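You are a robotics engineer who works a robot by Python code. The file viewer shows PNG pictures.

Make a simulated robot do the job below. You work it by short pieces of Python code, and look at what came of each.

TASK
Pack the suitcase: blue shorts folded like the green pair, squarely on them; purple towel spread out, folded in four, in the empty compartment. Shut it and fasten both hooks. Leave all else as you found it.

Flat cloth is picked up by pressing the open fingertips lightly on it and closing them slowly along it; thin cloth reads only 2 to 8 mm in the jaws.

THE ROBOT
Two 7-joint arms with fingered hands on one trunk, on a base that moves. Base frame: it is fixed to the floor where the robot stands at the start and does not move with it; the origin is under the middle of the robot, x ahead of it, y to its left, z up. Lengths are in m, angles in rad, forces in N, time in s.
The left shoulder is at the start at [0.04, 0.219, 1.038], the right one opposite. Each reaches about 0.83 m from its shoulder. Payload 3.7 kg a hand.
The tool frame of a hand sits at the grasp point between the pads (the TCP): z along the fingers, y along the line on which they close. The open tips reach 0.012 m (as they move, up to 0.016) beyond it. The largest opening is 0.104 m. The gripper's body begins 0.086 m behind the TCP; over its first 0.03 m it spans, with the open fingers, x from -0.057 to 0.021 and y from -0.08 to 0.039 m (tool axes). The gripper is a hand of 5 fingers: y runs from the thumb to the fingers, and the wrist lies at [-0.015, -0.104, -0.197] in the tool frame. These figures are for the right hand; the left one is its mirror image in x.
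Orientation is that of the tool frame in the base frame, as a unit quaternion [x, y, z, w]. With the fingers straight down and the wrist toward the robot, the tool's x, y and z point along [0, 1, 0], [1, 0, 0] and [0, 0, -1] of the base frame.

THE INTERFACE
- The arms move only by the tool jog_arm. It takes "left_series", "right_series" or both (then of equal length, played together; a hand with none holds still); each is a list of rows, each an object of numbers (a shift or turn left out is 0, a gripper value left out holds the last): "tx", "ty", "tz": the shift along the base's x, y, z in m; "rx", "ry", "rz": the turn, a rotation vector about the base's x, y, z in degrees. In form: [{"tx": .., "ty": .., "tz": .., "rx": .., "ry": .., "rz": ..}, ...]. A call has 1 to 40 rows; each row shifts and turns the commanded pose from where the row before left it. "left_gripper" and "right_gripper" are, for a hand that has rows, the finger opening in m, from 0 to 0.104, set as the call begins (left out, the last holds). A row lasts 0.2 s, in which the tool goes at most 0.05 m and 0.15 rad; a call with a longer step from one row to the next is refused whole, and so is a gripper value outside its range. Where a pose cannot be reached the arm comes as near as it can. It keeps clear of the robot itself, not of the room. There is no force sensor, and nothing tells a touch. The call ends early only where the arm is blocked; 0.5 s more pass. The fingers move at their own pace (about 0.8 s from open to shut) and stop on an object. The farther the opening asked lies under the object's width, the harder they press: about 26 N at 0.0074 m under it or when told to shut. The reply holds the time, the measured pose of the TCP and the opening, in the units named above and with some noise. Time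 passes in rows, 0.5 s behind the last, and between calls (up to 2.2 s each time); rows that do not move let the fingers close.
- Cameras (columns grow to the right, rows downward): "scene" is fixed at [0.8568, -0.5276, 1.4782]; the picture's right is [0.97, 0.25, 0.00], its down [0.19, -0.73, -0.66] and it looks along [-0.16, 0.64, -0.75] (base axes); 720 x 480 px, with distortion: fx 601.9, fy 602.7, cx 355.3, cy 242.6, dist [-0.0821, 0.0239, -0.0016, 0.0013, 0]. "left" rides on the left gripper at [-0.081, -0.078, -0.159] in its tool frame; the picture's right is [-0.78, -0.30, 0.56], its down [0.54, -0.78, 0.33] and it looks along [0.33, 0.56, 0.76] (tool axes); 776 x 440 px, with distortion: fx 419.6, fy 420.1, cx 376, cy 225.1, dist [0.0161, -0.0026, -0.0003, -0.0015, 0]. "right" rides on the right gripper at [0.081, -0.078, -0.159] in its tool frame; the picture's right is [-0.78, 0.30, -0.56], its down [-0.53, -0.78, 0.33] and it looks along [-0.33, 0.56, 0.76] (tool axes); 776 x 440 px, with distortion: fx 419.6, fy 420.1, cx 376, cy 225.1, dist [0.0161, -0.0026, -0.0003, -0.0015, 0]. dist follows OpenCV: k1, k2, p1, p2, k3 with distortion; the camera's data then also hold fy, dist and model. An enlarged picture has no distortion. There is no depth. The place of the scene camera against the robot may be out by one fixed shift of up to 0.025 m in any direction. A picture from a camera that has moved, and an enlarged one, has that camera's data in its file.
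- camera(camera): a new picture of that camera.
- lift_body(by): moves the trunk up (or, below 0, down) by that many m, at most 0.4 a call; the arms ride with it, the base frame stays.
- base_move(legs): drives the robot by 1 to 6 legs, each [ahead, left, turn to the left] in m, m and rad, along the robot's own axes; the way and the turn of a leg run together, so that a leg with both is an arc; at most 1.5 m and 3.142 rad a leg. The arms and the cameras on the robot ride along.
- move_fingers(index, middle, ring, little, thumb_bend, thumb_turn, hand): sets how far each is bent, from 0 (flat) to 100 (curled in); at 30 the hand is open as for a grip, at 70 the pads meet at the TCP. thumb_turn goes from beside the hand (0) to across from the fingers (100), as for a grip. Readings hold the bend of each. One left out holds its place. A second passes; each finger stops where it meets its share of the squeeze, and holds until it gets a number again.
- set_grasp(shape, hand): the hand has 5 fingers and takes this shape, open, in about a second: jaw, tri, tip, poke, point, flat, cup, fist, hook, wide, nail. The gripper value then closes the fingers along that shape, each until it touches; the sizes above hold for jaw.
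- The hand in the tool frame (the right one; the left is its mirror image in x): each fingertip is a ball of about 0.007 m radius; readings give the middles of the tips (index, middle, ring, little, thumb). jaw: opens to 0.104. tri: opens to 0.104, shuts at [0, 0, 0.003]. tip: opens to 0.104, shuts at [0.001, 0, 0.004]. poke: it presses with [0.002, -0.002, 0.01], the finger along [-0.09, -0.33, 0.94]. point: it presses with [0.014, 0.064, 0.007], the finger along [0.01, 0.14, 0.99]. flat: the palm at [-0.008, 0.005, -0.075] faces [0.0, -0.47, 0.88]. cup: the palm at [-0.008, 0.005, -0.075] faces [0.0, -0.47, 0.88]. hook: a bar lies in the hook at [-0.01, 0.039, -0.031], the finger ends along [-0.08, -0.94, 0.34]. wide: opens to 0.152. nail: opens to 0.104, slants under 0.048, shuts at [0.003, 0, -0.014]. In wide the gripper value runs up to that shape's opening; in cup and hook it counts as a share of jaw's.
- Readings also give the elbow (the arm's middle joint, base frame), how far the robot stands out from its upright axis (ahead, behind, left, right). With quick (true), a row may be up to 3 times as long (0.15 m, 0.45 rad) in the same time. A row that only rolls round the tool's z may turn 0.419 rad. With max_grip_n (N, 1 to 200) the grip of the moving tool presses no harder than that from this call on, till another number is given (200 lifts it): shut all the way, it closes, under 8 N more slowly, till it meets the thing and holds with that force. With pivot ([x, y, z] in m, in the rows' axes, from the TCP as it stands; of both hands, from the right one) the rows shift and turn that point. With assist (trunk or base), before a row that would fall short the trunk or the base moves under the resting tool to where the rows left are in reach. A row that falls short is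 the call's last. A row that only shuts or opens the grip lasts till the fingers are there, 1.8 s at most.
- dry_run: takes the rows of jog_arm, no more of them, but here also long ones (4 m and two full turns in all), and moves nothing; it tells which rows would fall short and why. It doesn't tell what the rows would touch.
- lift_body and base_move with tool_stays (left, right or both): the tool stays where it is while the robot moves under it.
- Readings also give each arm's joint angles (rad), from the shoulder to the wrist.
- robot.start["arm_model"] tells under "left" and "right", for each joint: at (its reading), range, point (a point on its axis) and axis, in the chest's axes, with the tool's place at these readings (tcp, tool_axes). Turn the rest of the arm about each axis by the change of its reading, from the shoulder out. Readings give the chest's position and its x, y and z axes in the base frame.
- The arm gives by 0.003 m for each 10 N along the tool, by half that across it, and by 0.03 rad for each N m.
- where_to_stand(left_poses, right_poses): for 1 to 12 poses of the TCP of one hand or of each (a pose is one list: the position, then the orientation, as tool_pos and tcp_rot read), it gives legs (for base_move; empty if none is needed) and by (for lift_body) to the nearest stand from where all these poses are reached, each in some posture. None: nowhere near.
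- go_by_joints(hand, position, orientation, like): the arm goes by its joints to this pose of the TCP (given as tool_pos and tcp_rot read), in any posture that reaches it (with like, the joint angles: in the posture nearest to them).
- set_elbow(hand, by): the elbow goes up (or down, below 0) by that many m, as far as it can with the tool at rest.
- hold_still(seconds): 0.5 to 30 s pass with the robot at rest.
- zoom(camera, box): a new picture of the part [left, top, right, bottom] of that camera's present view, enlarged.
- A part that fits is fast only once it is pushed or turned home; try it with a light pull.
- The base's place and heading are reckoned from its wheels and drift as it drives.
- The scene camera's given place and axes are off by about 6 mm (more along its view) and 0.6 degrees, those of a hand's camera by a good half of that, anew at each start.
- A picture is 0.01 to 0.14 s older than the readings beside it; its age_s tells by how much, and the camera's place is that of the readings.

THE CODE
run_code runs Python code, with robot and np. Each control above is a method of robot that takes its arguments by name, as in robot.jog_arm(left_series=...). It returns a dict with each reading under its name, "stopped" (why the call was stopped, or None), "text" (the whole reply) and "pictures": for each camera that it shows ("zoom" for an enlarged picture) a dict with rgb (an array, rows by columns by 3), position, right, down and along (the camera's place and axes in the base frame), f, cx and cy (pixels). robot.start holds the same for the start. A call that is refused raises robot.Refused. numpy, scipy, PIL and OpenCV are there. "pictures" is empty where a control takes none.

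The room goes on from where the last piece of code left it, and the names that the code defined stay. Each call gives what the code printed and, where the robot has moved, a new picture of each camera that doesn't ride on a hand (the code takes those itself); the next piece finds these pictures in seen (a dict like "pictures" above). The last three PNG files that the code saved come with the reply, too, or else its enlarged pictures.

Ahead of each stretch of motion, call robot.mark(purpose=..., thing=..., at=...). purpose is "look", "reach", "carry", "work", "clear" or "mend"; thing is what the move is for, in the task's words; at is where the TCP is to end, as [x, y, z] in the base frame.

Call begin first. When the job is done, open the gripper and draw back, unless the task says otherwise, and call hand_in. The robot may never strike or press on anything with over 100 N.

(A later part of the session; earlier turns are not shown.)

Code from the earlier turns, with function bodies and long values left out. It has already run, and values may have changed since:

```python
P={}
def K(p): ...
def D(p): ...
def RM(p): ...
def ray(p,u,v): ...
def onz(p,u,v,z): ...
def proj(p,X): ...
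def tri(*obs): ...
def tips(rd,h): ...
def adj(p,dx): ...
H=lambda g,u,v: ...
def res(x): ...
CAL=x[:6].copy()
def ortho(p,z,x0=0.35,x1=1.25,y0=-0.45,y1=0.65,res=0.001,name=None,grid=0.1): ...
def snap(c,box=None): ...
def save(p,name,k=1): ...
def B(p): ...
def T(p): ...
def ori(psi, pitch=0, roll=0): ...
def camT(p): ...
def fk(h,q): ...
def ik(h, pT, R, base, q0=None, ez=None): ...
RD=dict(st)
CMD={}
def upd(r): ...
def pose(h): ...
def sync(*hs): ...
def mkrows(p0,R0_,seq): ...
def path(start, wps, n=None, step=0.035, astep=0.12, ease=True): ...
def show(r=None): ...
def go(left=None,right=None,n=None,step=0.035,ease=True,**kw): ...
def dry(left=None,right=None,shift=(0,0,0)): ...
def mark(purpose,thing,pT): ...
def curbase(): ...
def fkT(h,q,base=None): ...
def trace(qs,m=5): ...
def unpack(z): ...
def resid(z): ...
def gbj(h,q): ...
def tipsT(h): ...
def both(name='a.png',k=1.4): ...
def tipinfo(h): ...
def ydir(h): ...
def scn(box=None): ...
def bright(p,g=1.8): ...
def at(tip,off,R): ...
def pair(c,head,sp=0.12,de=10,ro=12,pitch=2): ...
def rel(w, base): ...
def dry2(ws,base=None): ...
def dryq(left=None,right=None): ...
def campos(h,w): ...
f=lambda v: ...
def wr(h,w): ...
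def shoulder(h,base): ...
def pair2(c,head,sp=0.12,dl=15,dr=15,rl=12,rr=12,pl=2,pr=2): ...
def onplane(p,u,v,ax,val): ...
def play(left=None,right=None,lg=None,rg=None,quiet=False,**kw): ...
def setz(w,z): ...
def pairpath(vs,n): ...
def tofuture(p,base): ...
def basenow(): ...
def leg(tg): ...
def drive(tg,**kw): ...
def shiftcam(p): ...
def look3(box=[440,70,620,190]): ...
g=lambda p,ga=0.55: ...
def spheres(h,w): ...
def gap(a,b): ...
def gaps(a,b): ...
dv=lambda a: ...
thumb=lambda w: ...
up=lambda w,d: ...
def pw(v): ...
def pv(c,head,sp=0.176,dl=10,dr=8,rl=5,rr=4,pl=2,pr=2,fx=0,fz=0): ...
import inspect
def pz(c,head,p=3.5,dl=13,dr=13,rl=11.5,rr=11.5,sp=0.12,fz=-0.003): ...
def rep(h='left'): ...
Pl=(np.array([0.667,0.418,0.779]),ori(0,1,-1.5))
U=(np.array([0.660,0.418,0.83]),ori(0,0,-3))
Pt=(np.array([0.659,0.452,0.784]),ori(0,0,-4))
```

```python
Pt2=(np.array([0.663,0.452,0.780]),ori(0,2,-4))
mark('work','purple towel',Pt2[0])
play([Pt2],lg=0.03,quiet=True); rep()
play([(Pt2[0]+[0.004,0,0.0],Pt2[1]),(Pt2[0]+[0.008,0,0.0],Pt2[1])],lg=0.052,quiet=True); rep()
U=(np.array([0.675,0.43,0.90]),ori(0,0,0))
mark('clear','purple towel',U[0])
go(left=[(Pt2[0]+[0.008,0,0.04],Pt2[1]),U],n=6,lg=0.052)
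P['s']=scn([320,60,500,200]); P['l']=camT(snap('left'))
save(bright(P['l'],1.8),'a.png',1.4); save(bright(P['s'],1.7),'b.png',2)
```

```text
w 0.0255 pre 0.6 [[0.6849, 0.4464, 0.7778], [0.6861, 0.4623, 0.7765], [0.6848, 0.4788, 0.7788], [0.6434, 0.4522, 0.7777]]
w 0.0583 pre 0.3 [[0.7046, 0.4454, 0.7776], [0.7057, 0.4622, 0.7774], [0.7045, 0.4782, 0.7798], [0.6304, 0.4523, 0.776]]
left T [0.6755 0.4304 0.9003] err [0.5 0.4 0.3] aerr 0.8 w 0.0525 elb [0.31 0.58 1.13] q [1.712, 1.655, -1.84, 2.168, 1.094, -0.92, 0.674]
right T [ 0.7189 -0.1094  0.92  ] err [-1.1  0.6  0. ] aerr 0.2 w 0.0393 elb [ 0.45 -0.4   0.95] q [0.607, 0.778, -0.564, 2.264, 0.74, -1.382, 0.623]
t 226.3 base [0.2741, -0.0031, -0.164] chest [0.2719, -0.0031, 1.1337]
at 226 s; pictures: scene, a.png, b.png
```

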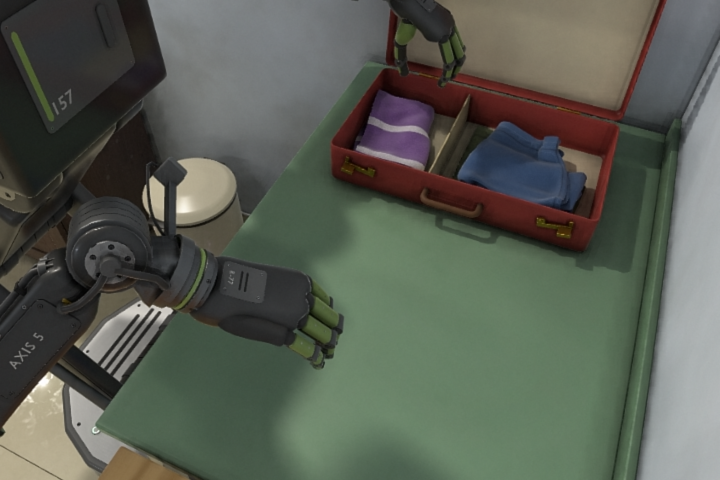

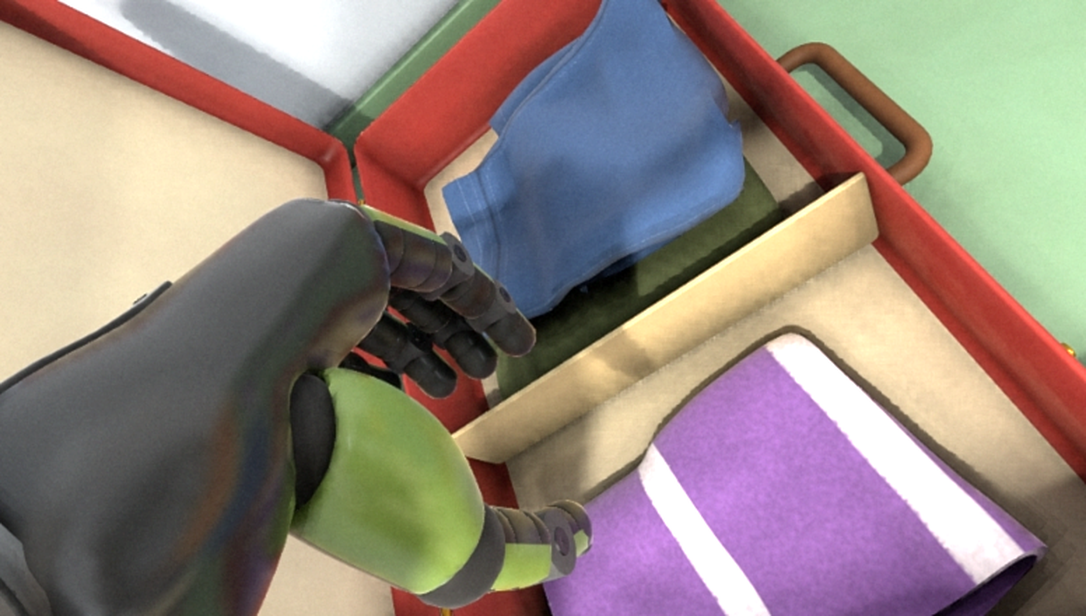

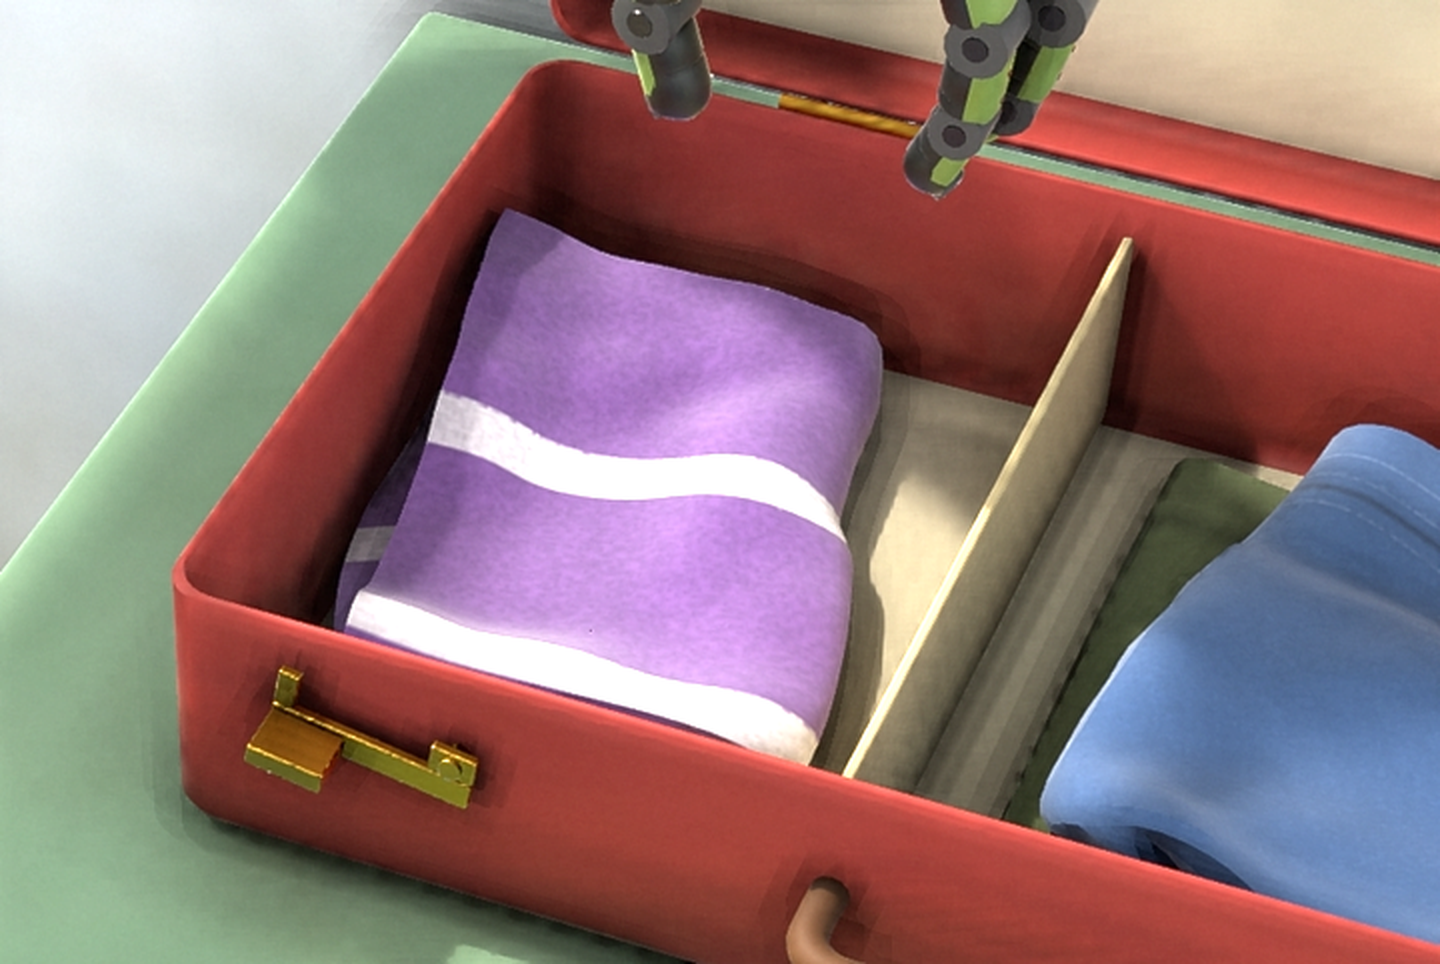

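```python
P['s']=scn([350,80,440,175]); save(bright(P['s'],2.2),'b.png',1.8)
save(bright(camT(snap('left',[380,200,776,440])),1.8),'a.png',1.4)
ps=scn([320,60,620,240]); save(ortho(bright(ps,1.6) if isinstance(bright(ps,1.6),dict) else dict(ps,rgb=bright(ps,1.6)),0.77,0.55,1.03,0.27,0.58,0.0005,grid=0.05),'c.png',1.2)
```

```text
at 226 s; pictures: b.png, a.png, c.png
```

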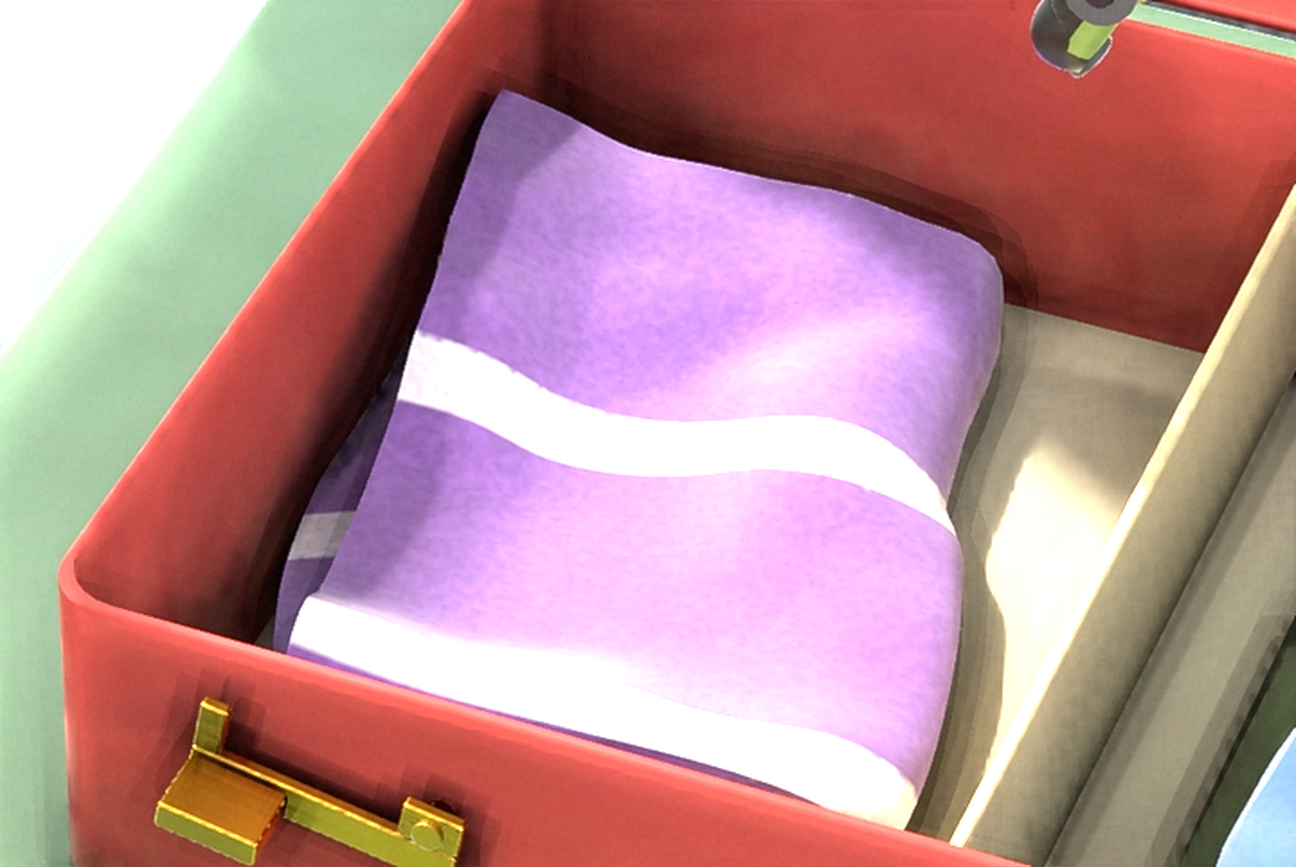

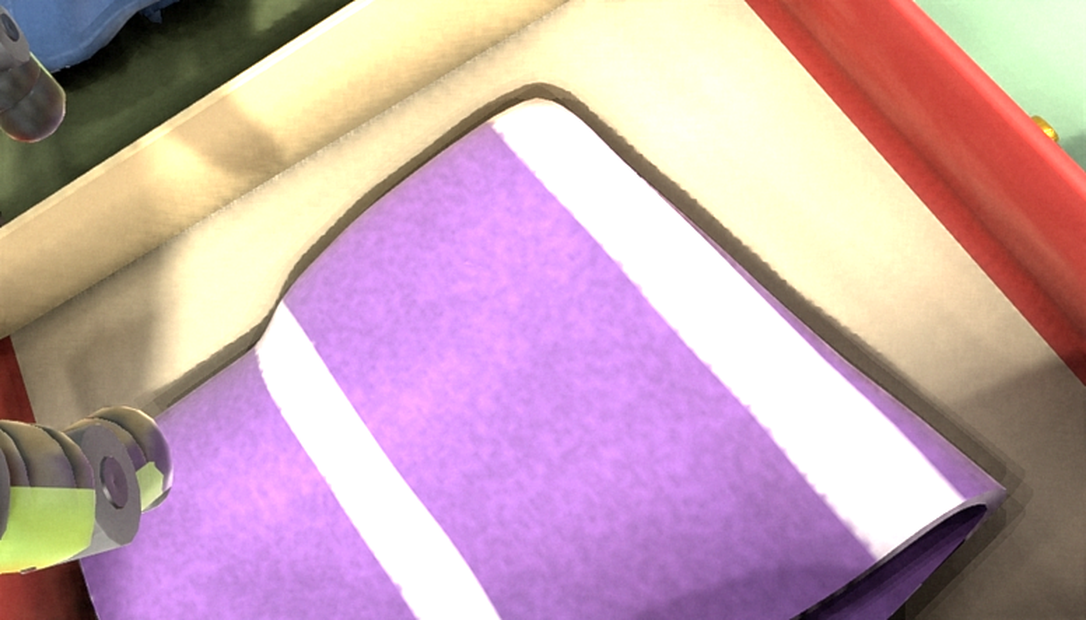

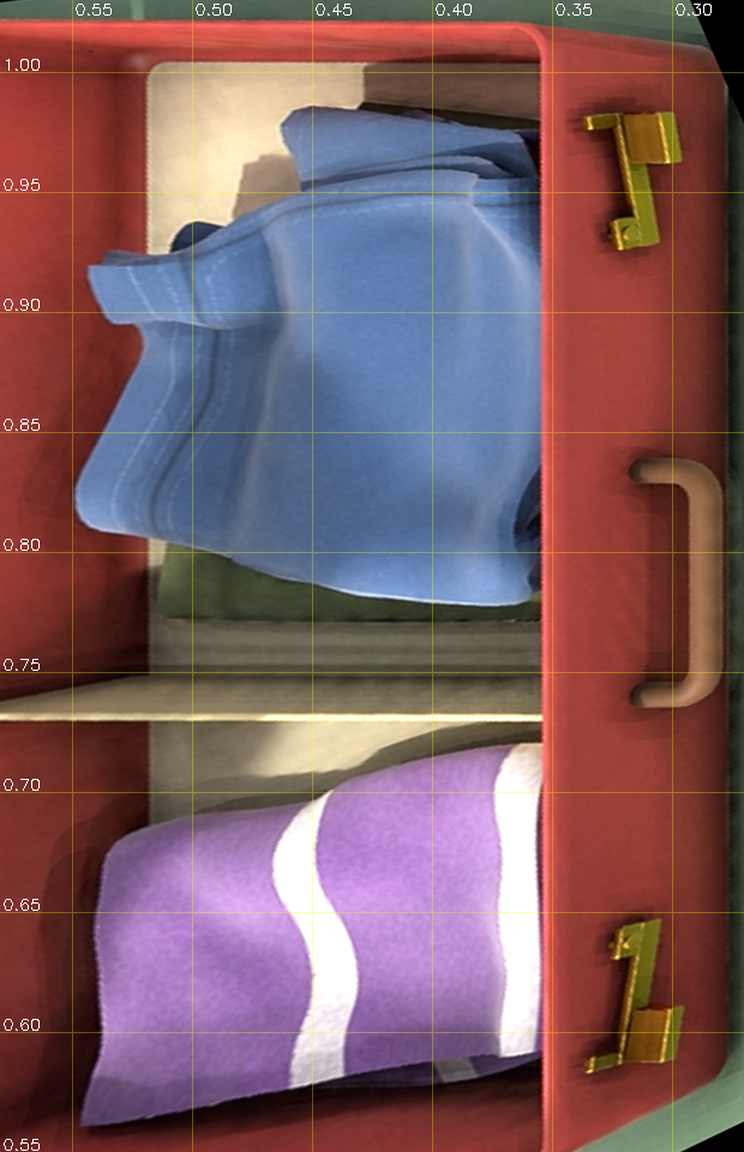

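```python
import os
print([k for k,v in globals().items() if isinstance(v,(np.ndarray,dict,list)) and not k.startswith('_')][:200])
print(list(P.keys()), sorted(os.listdir('.')))
pl=camT(snap('left')); pl=dict(pl,rgb=bright(pl,1.6))
a=ortho(shiftcam(pl),0.785,0.72,1.03,0.27,0.58,0.0005,grid=0.05)
s0=robot.start['pictures']['scene']
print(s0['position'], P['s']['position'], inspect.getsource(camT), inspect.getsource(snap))
save(a,'a.png',1.3)
```

```text
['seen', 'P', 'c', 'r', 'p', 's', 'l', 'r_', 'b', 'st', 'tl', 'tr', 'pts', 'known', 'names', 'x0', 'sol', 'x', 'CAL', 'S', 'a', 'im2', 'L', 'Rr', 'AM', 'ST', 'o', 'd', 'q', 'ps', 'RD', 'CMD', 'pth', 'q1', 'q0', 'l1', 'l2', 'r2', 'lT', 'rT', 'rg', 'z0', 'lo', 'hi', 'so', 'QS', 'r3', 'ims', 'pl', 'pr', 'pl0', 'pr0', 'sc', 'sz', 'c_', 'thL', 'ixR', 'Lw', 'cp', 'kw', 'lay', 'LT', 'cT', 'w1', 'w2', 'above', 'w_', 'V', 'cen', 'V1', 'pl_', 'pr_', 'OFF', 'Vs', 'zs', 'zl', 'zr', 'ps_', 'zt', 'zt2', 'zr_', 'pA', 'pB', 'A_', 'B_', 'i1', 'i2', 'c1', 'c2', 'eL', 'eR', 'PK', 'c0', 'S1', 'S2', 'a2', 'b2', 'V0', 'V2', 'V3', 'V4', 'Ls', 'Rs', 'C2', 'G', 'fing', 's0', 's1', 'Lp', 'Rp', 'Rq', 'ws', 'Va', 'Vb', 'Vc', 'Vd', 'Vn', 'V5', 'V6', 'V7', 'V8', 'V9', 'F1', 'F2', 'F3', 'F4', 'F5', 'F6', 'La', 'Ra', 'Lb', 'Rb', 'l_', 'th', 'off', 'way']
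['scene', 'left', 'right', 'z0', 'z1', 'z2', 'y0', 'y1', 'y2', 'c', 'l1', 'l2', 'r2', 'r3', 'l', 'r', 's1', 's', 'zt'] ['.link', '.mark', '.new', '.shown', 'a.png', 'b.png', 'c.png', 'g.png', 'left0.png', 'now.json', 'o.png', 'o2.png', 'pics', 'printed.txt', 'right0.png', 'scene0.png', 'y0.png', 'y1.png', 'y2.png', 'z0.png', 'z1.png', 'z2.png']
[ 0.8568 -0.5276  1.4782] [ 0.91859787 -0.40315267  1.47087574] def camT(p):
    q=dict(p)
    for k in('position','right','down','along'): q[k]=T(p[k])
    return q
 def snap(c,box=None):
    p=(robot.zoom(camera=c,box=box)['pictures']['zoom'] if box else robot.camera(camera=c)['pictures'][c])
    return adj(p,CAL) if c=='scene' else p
at 226 s; pictures: a.png
```

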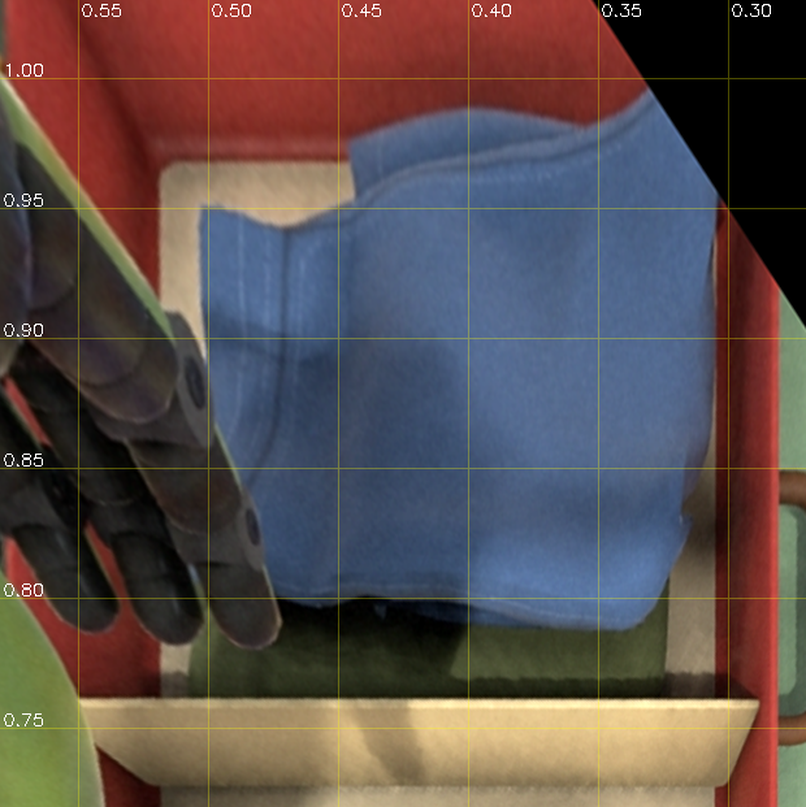

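```python
for k_ in ('z0','z1','z2','y0','y1','y2','c'): print(k_,np.round(P[k_]['position'],3),round(P[k_]['f']),P[k_]['rgb'].shape)
g0=camT(adj(robot.start['pictures']['scene'],CAL))
box=(0.72,1.03,0.27,0.58,0.0005)
A=ortho(dict(g0,rgb=bright(g0,2.0)),0.765,*box,grid=0.05)
ps=scn([440,100,620,230]); Bn=ortho(dict(ps,rgb=bright(ps,1.8)),0.785,*box,grid=0.05)
save(np.hstack([A,Bn]),'a.png',1.2)
save(np.vstack([P[k_]['rgb'] for k_ in('z0','z1','z2')]),'b.png',0.8)
```

```text
z0 [ 0.857 -0.528  1.478] 2040 (482, 720, 3)
z1 [ 0.857 -0.528  1.478] 4137 (482, 720, 3)
z2 [ 0.857 -0.528  1.478] 4092 (482, 720, 3)
y0 [0.495 0.072 1.141] 934 (443, 776, 3)
y1 [0.495 0.072 1.141] 1241 (443, 776, 3)
y2 [ 0.857 -0.528  1.478] 2819 (482, 720, 3)
c [ 0.844 -0.542  1.471] 1292 (482, 720, 3)
at 226 s; pictures: a.png, b.png
```

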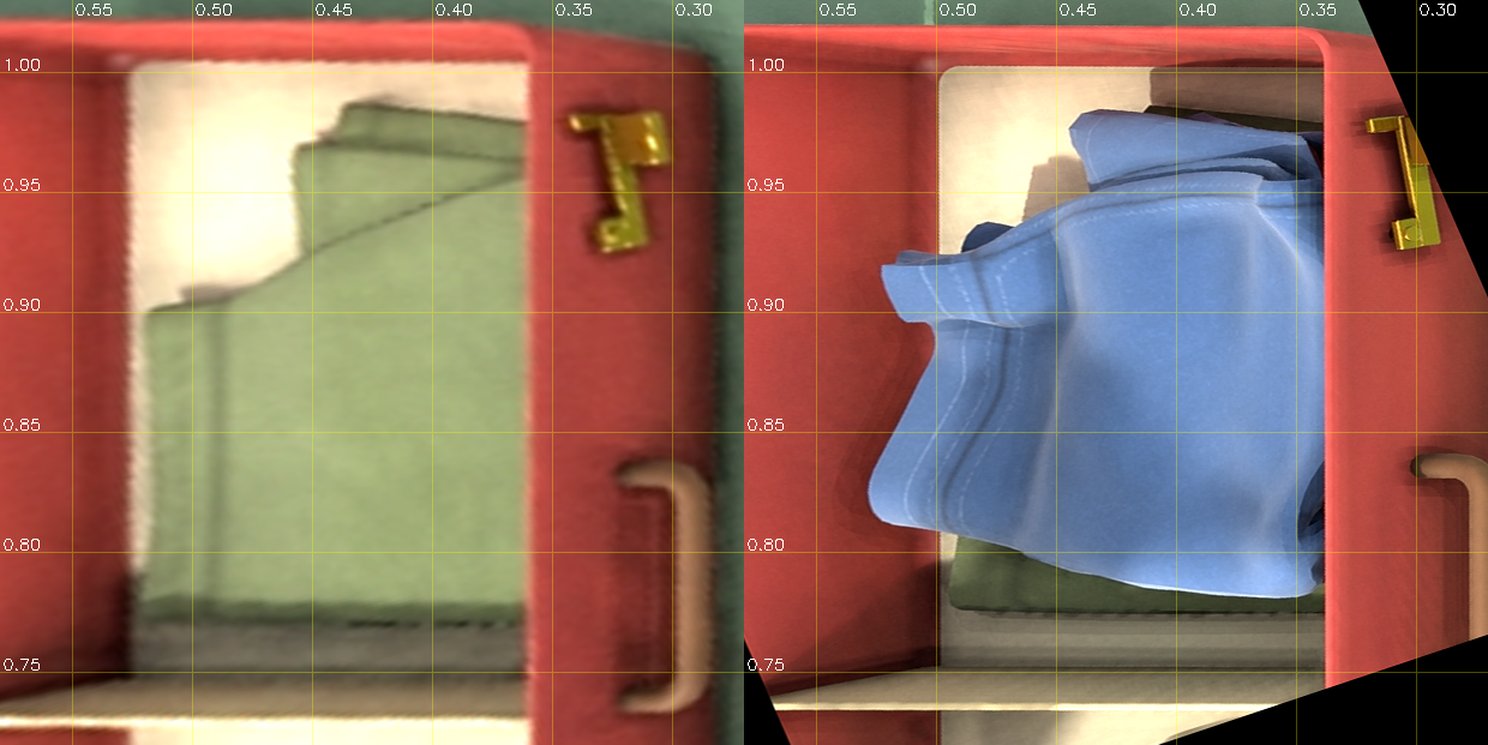

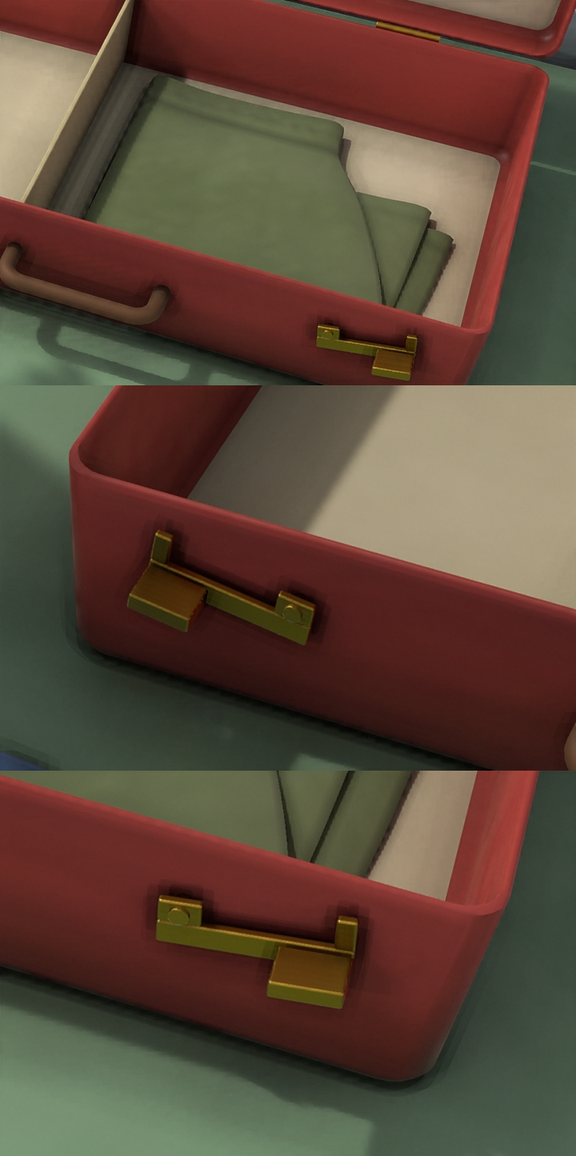

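```python
D0=(np.array([0.643,0.462,0.7765]),ori(0,1,-3)); D1=(D0[0]+[0.026,-0.002,0],D0[1])
mark('mend','purple towel',D1[0])
go(left=[up(D0,0.04),D0],n=7,lg=0.03); rep()
go(left=[D1],n=4,lg=0.03); rep()
U=(np.array([0.70,0.44,0.87]),ori(0,0,0))
mark('clear','purple towel',U[0])
go(left=[up(D1,0.04),U],n=5,lg=0.03)
P['s']=scn([320,60,500,200]); P['l']=camT(snap('left'))
save(bright(P['l'],1.8),'a.png',1.4); save(bright(P['s'],1.7),'b.png',2)
```

```text
left T [0.6433 0.462  0.7783] err [0.3 0.  1.8] aerr 0.8 w 0.032 elb [0.3  0.57 1.12] q [1.504, 1.667, -2.096, 2.016, 0.78, -0.45, 0.838]
right T [ 0.7181 -0.1096  0.9203] err [-1.9  0.4  0.3] aerr 0.4 w 0.0393 elb [ 0.45 -0.4   0.95] q [0.607, 0.778, -0.564, 2.264, 0.74, -1.382, 0.623]
t 228.1 base [0.2741, -0.003, -0.164] chest [0.271, -0.0032, 1.1339]
w 0.032 pre 1.8 [[0.6656, 0.4564, 0.7749], [0.6659, 0.4725, 0.7745], [0.6653, 0.4888, 0.7769], [0.6206, 0.4623, 0.7754]]
left T [0.669 0.46  0.778] err [-0.   0.   1.5] aerr 0.6 w 0.0223 elb [0.33 0.57 1.12] q [1.504, 1.587, -2.075, 1.951, 0.826, -0.459, 0.84]
right T [ 0.7181 -0.1097  0.9202] err [-1.9  0.3  0.2] aerr 0.4 w 0.0393 elb [ 0.45 -0.4   0.95] q [0.607, 0.778, -0.564, 2.264, 0.74, -1.382, 0.623]
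t 229.4 base [0.2741, -0.0031, -0.164] chest [0.271, -0.0033, 1.1338]
w 0.0223 pre 1.5 [[0.6857, 0.4538, 0.7741], [0.6876, 0.4705, 0.774], [0.6818, 0.486, 0.7767], [0.6484, 0.4597, 0.7744]]
left T [0.7007 0.4405 0.8705] err [0.7 0.5 0.5] aerr 0.6 w 0.0296 elb [0.33 0.57 1.13] q [1.614, 1.571, -1.845, 2.046, 1.061, -0.81, 0.684]
right T [ 0.7188 -0.1094  0.9199] err [-1.2  0.6 -0.1] aerr 0.2 w 0.0393 elb [ 0.45 -0.4   0.95] q [0.607, 0.778, -0.564, 2.264, 0.74, -1.382, 0.623]
t 231.1 base [0.2741, -0.003, -0.164] chest [0.2719, -0.003, 1.1338]
at 231 s; pictures: scene, a.png, b.png
```

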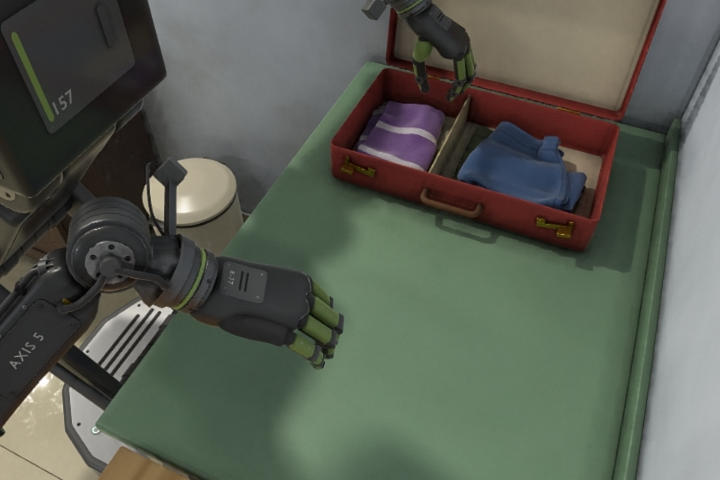

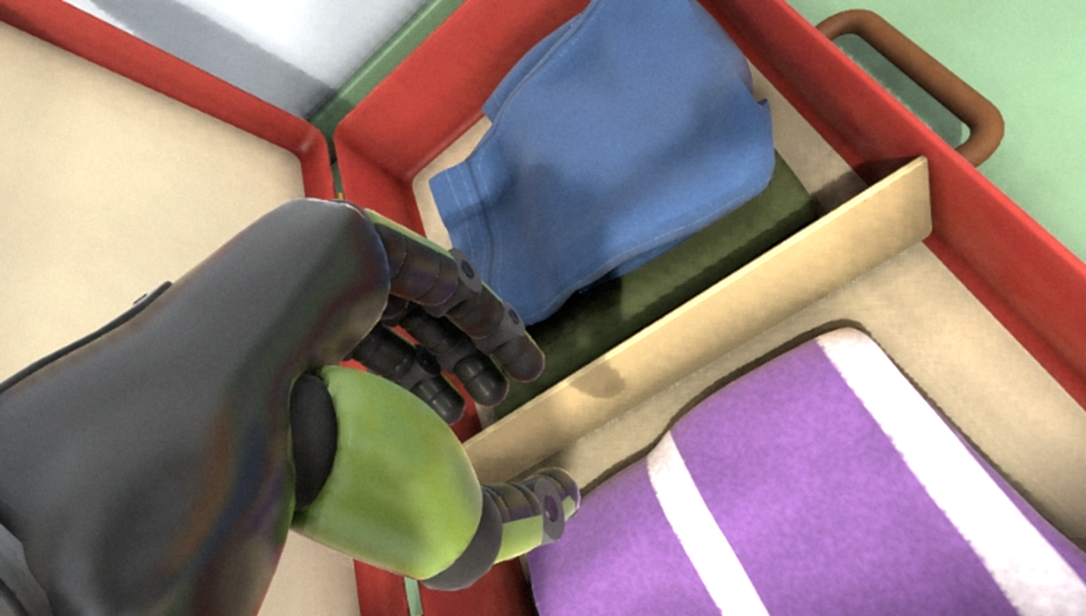

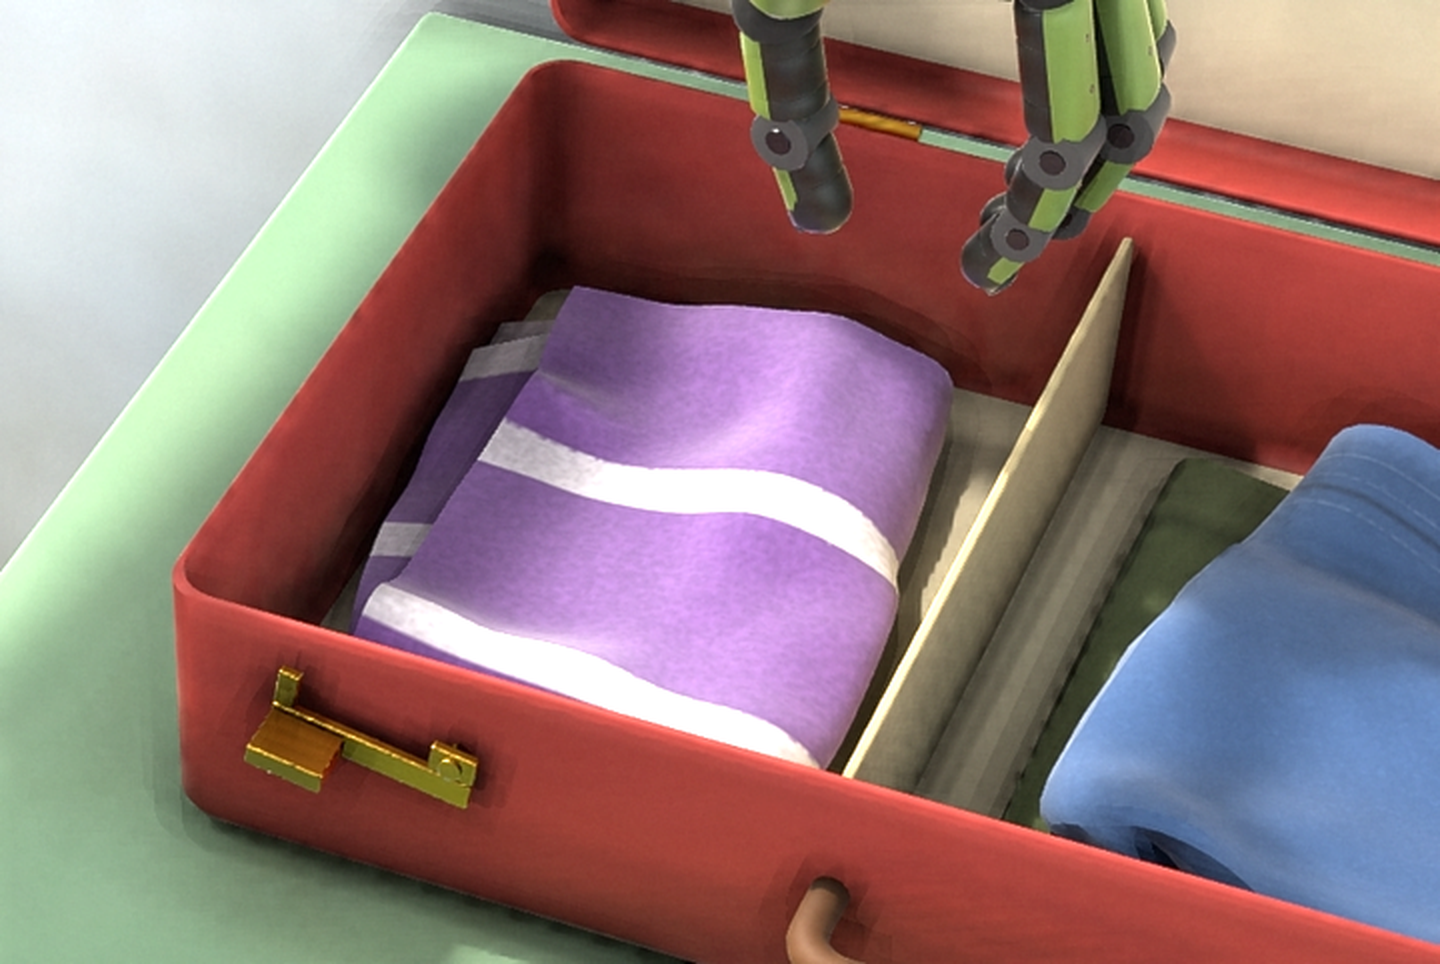

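```python
P['l']=camT(snap('left',[280,0,620,280])); save(bright(P['l'],2.6),'a.png',1.7)
P['s']=scn([450,105,600,215]); save(bright(P['s'],2.0),'b.png',1.8)
s2=scn([320,60,500,200])
for n,uv,z in(('T1',(575,287),0.768),('T2',(470,350),0.763),('T3',(500,323),0.759),('crestL',(950,380),0.768)): print(n,onz(s2,uv[0]/2,uv[1]/2,z).round(3))
```

```text
T1 [0.593 0.521 0.768]
T2 [0.574 0.488 0.763]
T3 [0.575 0.508 0.759]
crestL [0.705 0.523 0.768]
at 231 s; pictures: a.png, b.png
```

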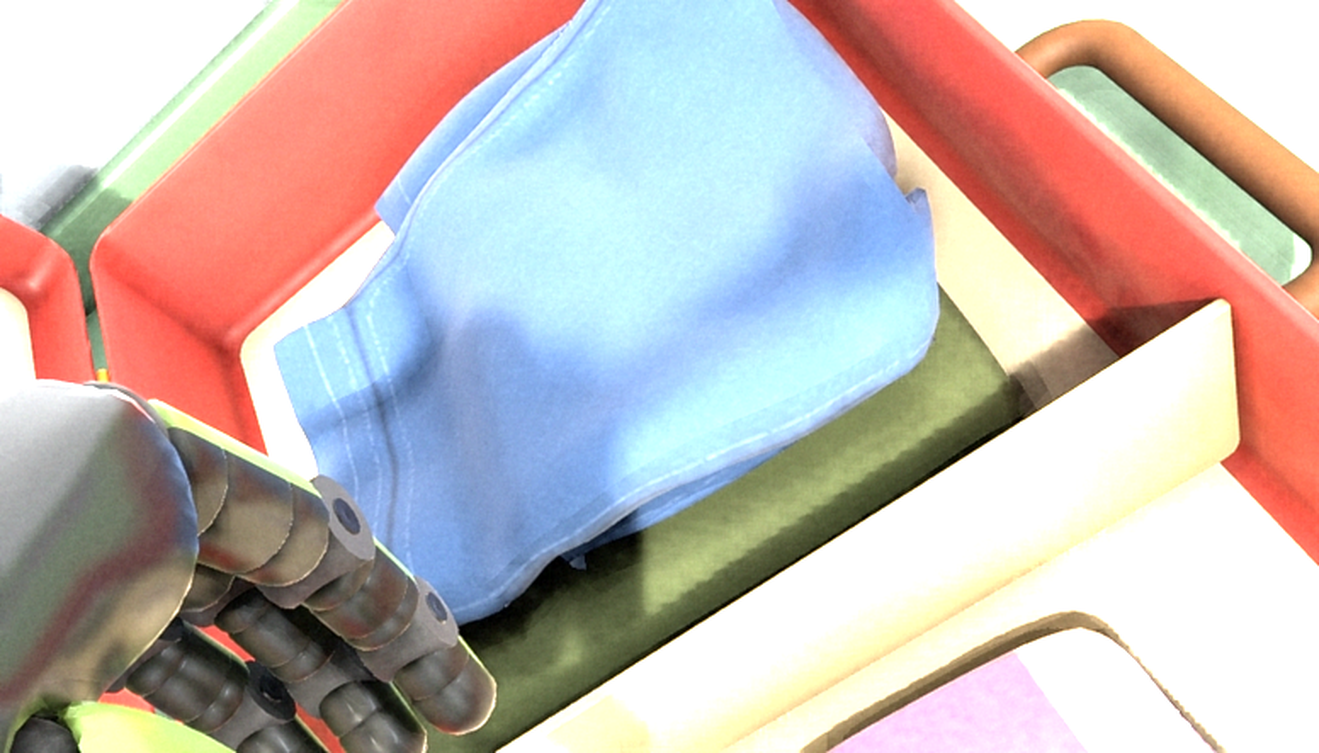

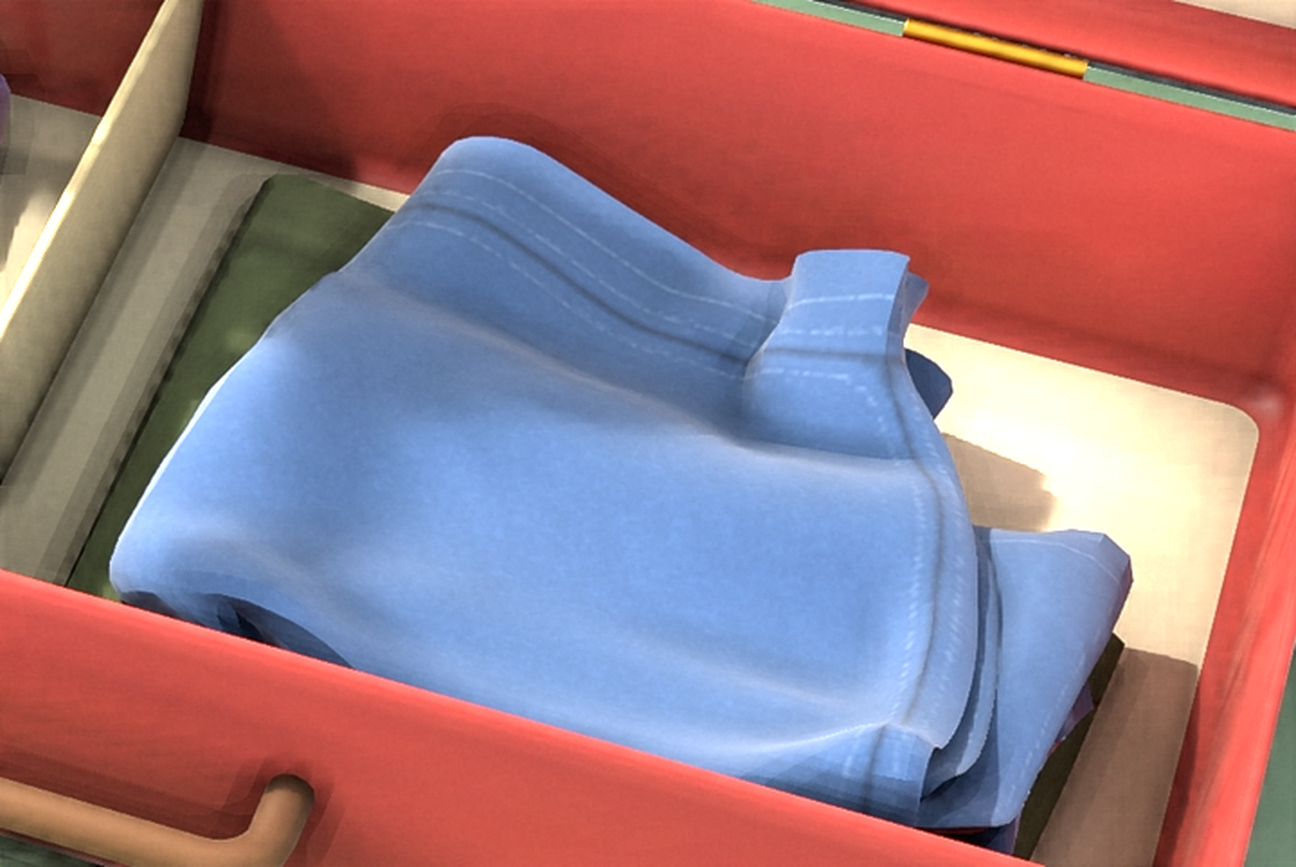

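```python
def segd(a,b,c,d):
    t=np.linspace(0,1,40)[:,None]; A=a+(b-a)*t; C=c+(d-c)*t
    return float(np.linalg.norm(A[:,None]-C[None],axis=2).min())
lidedges=[(np.array([0.57,0.553,0.826]),np.array([0.57,0.597,1.074])),(np.array([0.57,0.597,1.074]),np.array([1.013,0.597,1.074]))]
S0=(np.array([0.838,0.425,0.803]),ori(12,1,-2)); S1_=(S0[0]+[-0.024,0.007,0],S0[1])
q=np.array(RD['left_joint angles'])
for w in (CMD['left'],up(S0,0.06),S0,S1_):
    q,e,pts=ik('left',w[0],w[1],curbase(),q); print(q.round(2),e,pts[3].round(2),pts[5].round(2),[round(segd(pts[3],pts[5],*E),3) for E in lidedges])
r=dryq(path(CMD['left'],[up(S0,0.06),S0,S1_],12))
```

```text
[ 1.61  1.55 -1.85  2.04  1.06 -0.82  0.7 ] 0.0 [0.34 0.58 1.13] [0.6  0.46 1.07] [0.118, 0.119]
[ 1.56  1.12 -1.8   1.59  1.05 -0.84  0.95] 0.0 [0.47 0.54 1.13] [0.73 0.42 1.06] [0.104, 0.104]
[ 1.43  1.08 -1.83  1.52  0.94 -0.72  1.04] 0.0 [0.48 0.53 1.11] [0.73 0.42 1.  ] [0.1, 0.1]
[ 1.43  1.15 -1.83  1.61  0.89 -0.72  1.07] 0.0 [0.46 0.54 1.11] [0.7  0.43 1.  ] [0.097, 0.098]
['every row is in reach']
at 231 s; pictures: scene
```

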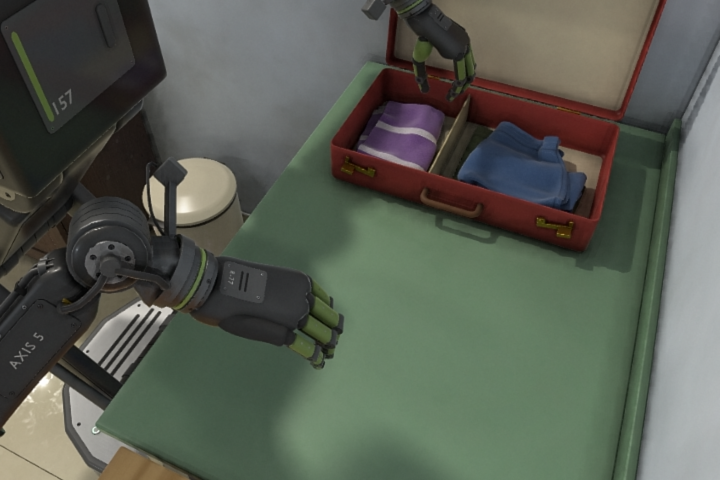

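```python
mark('reach','blue shorts',S0[0])
go(left=[(np.array([0.80,0.428,0.865]),ori(9,1,-1)),up(S0,0.025),S0],n=9,lg=0.024); rep()
for i in range(5):
    pre=pose('left')[0][2]-CMD['left'][0][2]
    if pre>0.001: break
    play([up(CMD['left'],-0.004)],lg=0.024,quiet=True); rep()
print(CMD['left'][0])
P['l']=camT(snap('left')); save(bright(P['l'],2.0),'a.png',1.4)
P['s']=scn([440,95,610,215]); save(bright(P['s'],1.8),'b.png',1.8)
```

```text
left T [0.8387 0.4254 0.8032] err [0.7 0.4 0.2] aerr 0.5 w 0.0257 elb [0.48 0.53 1.12] q [1.524, 1.079, -1.951, 1.531, 0.942, -0.675, 1.079]
right T [ 0.719  -0.1097  0.9198] err [-1.   0.3 -0.2] aerr 0.3 w 0.0393 elb [ 0.45 -0.4   0.95] q [0.607, 0.78, -0.565, 2.267, 0.74, -1.382, 0.625]
t 233.4 base [0.2741, -0.003, -0.164] chest [0.2731, -0.0035, 1.1338]
w 0.0257 pre 0.2 [[0.859, 0.4231, 0.7997], [0.8551, 0.4397, 0.7987], [0.8519, 0.4558, 0.8023], [0.8194, 0.4214, 0.8]]
w 0.0257 pre 0.1 [[0.858, 0.4234, 0.7957], [0.8541, 0.4399, 0.7947], [0.8508, 0.456, 0.7982], [0.8183, 0.4216, 0.7958]]
w 0.0257 pre 0.8 [[0.8577, 0.4233, 0.7924], [0.8538, 0.4399, 0.7914], [0.8505, 0.456, 0.7949], [0.818, 0.4216, 0.7925]]
w 0.0219 pre 1.6 [[0.8584, 0.4235, 0.7892], [0.8545, 0.44, 0.7882], [0.8512, 0.4561, 0.7917], [0.8188, 0.4229, 0.7891]]
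[0.838 0.425 0.791]
at 236 s; pictures: scene, a.png, b.png
```

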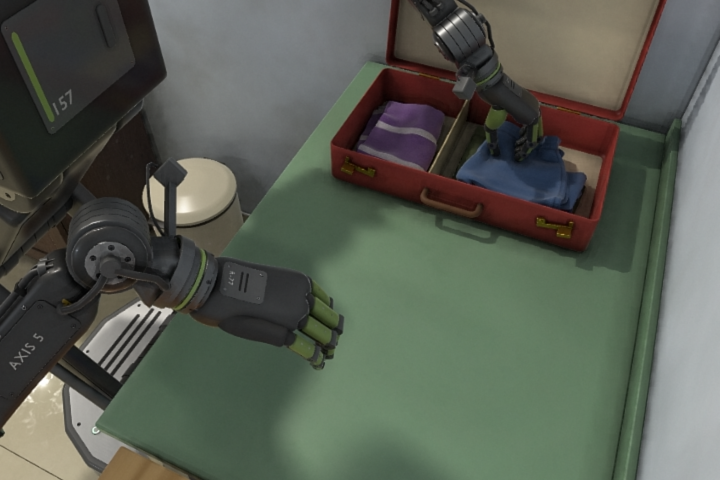

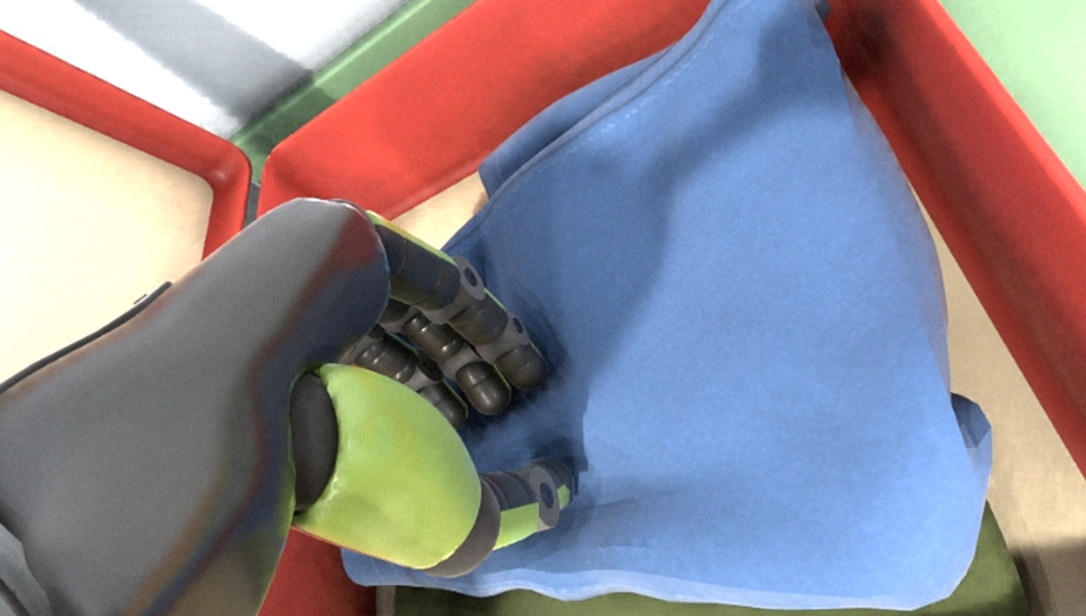

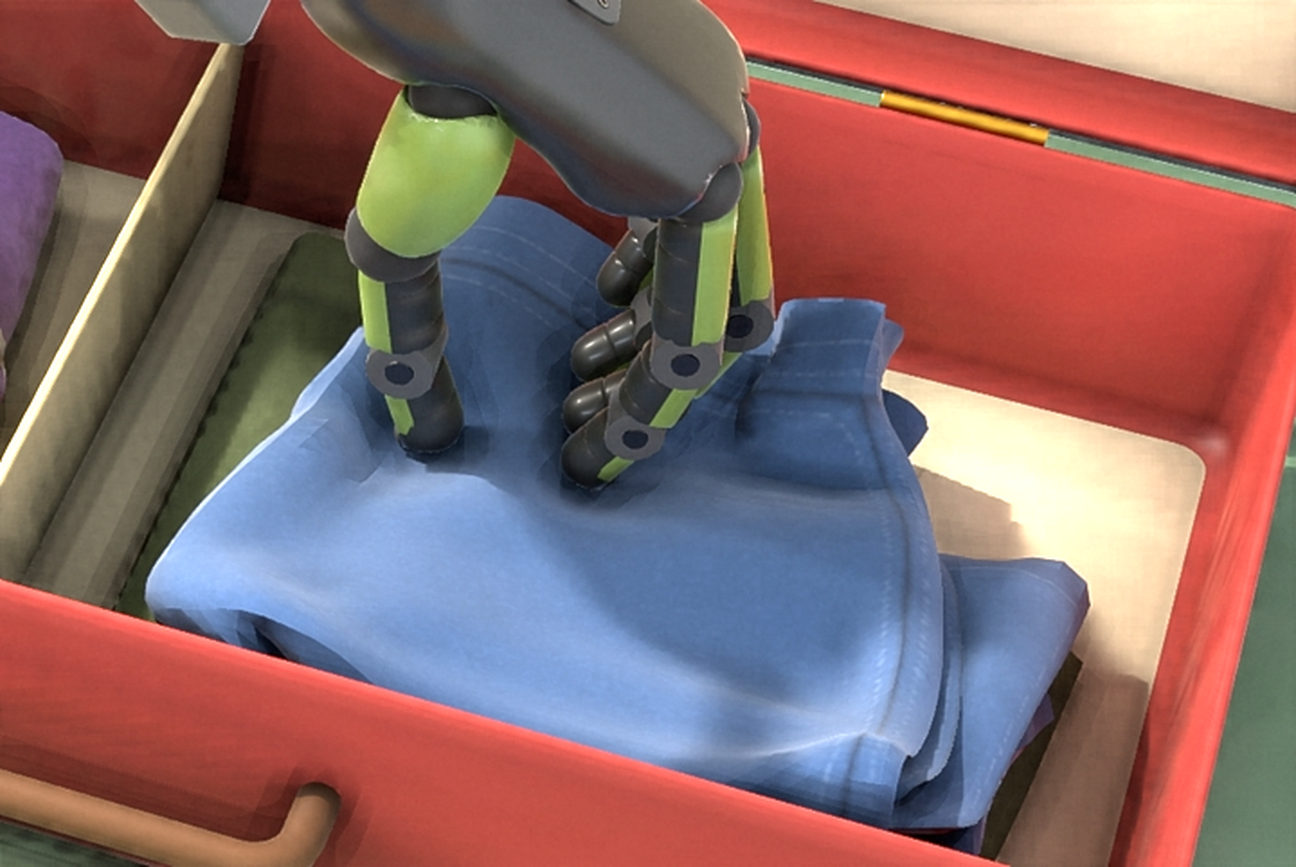

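```python
S0=CMD['left']; S1_=(S0[0]+[-0.020,0.006,0],S0[1])
mark('work','blue shorts',S1_[0])
go(left=[S1_],n=5,lg=0.024); rep()
P['l']=camT(snap('left')); save(bright(P['l'],2.0),'a.png',1.4)
P['s']=scn([440,95,610,215]); save(bright(P['s'],1.8),'b.png',1.8)
```

```text
left T [0.8183 0.431  0.7915] err [0.3 0.  0.5] aerr 0.5 w 0.0255 elb [0.46 0.53 1.11] q [1.487, 1.133, -1.943, 1.592, 0.873, -0.665, 1.124]
right T [ 0.7189 -0.1096  0.9196] err [-1.1  0.4 -0.4] aerr 0.3 w 0.0393 elb [ 0.45 -0.4   0.95] q [0.607, 0.78, -0.565, 2.265, 0.74, -1.382, 0.625]
t 237.2 base [0.2741, -0.0031, -0.164] chest [0.2728, -0.0035, 1.1338]
w 0.0255 pre 0.5 [[0.8387, 0.4287, 0.7881], [0.836, 0.4459, 0.7874], [0.8315, 0.4614, 0.7906], [0.7978, 0.427, 0.7878]]
at 237 s; pictures: scene, a.png, b.png
```

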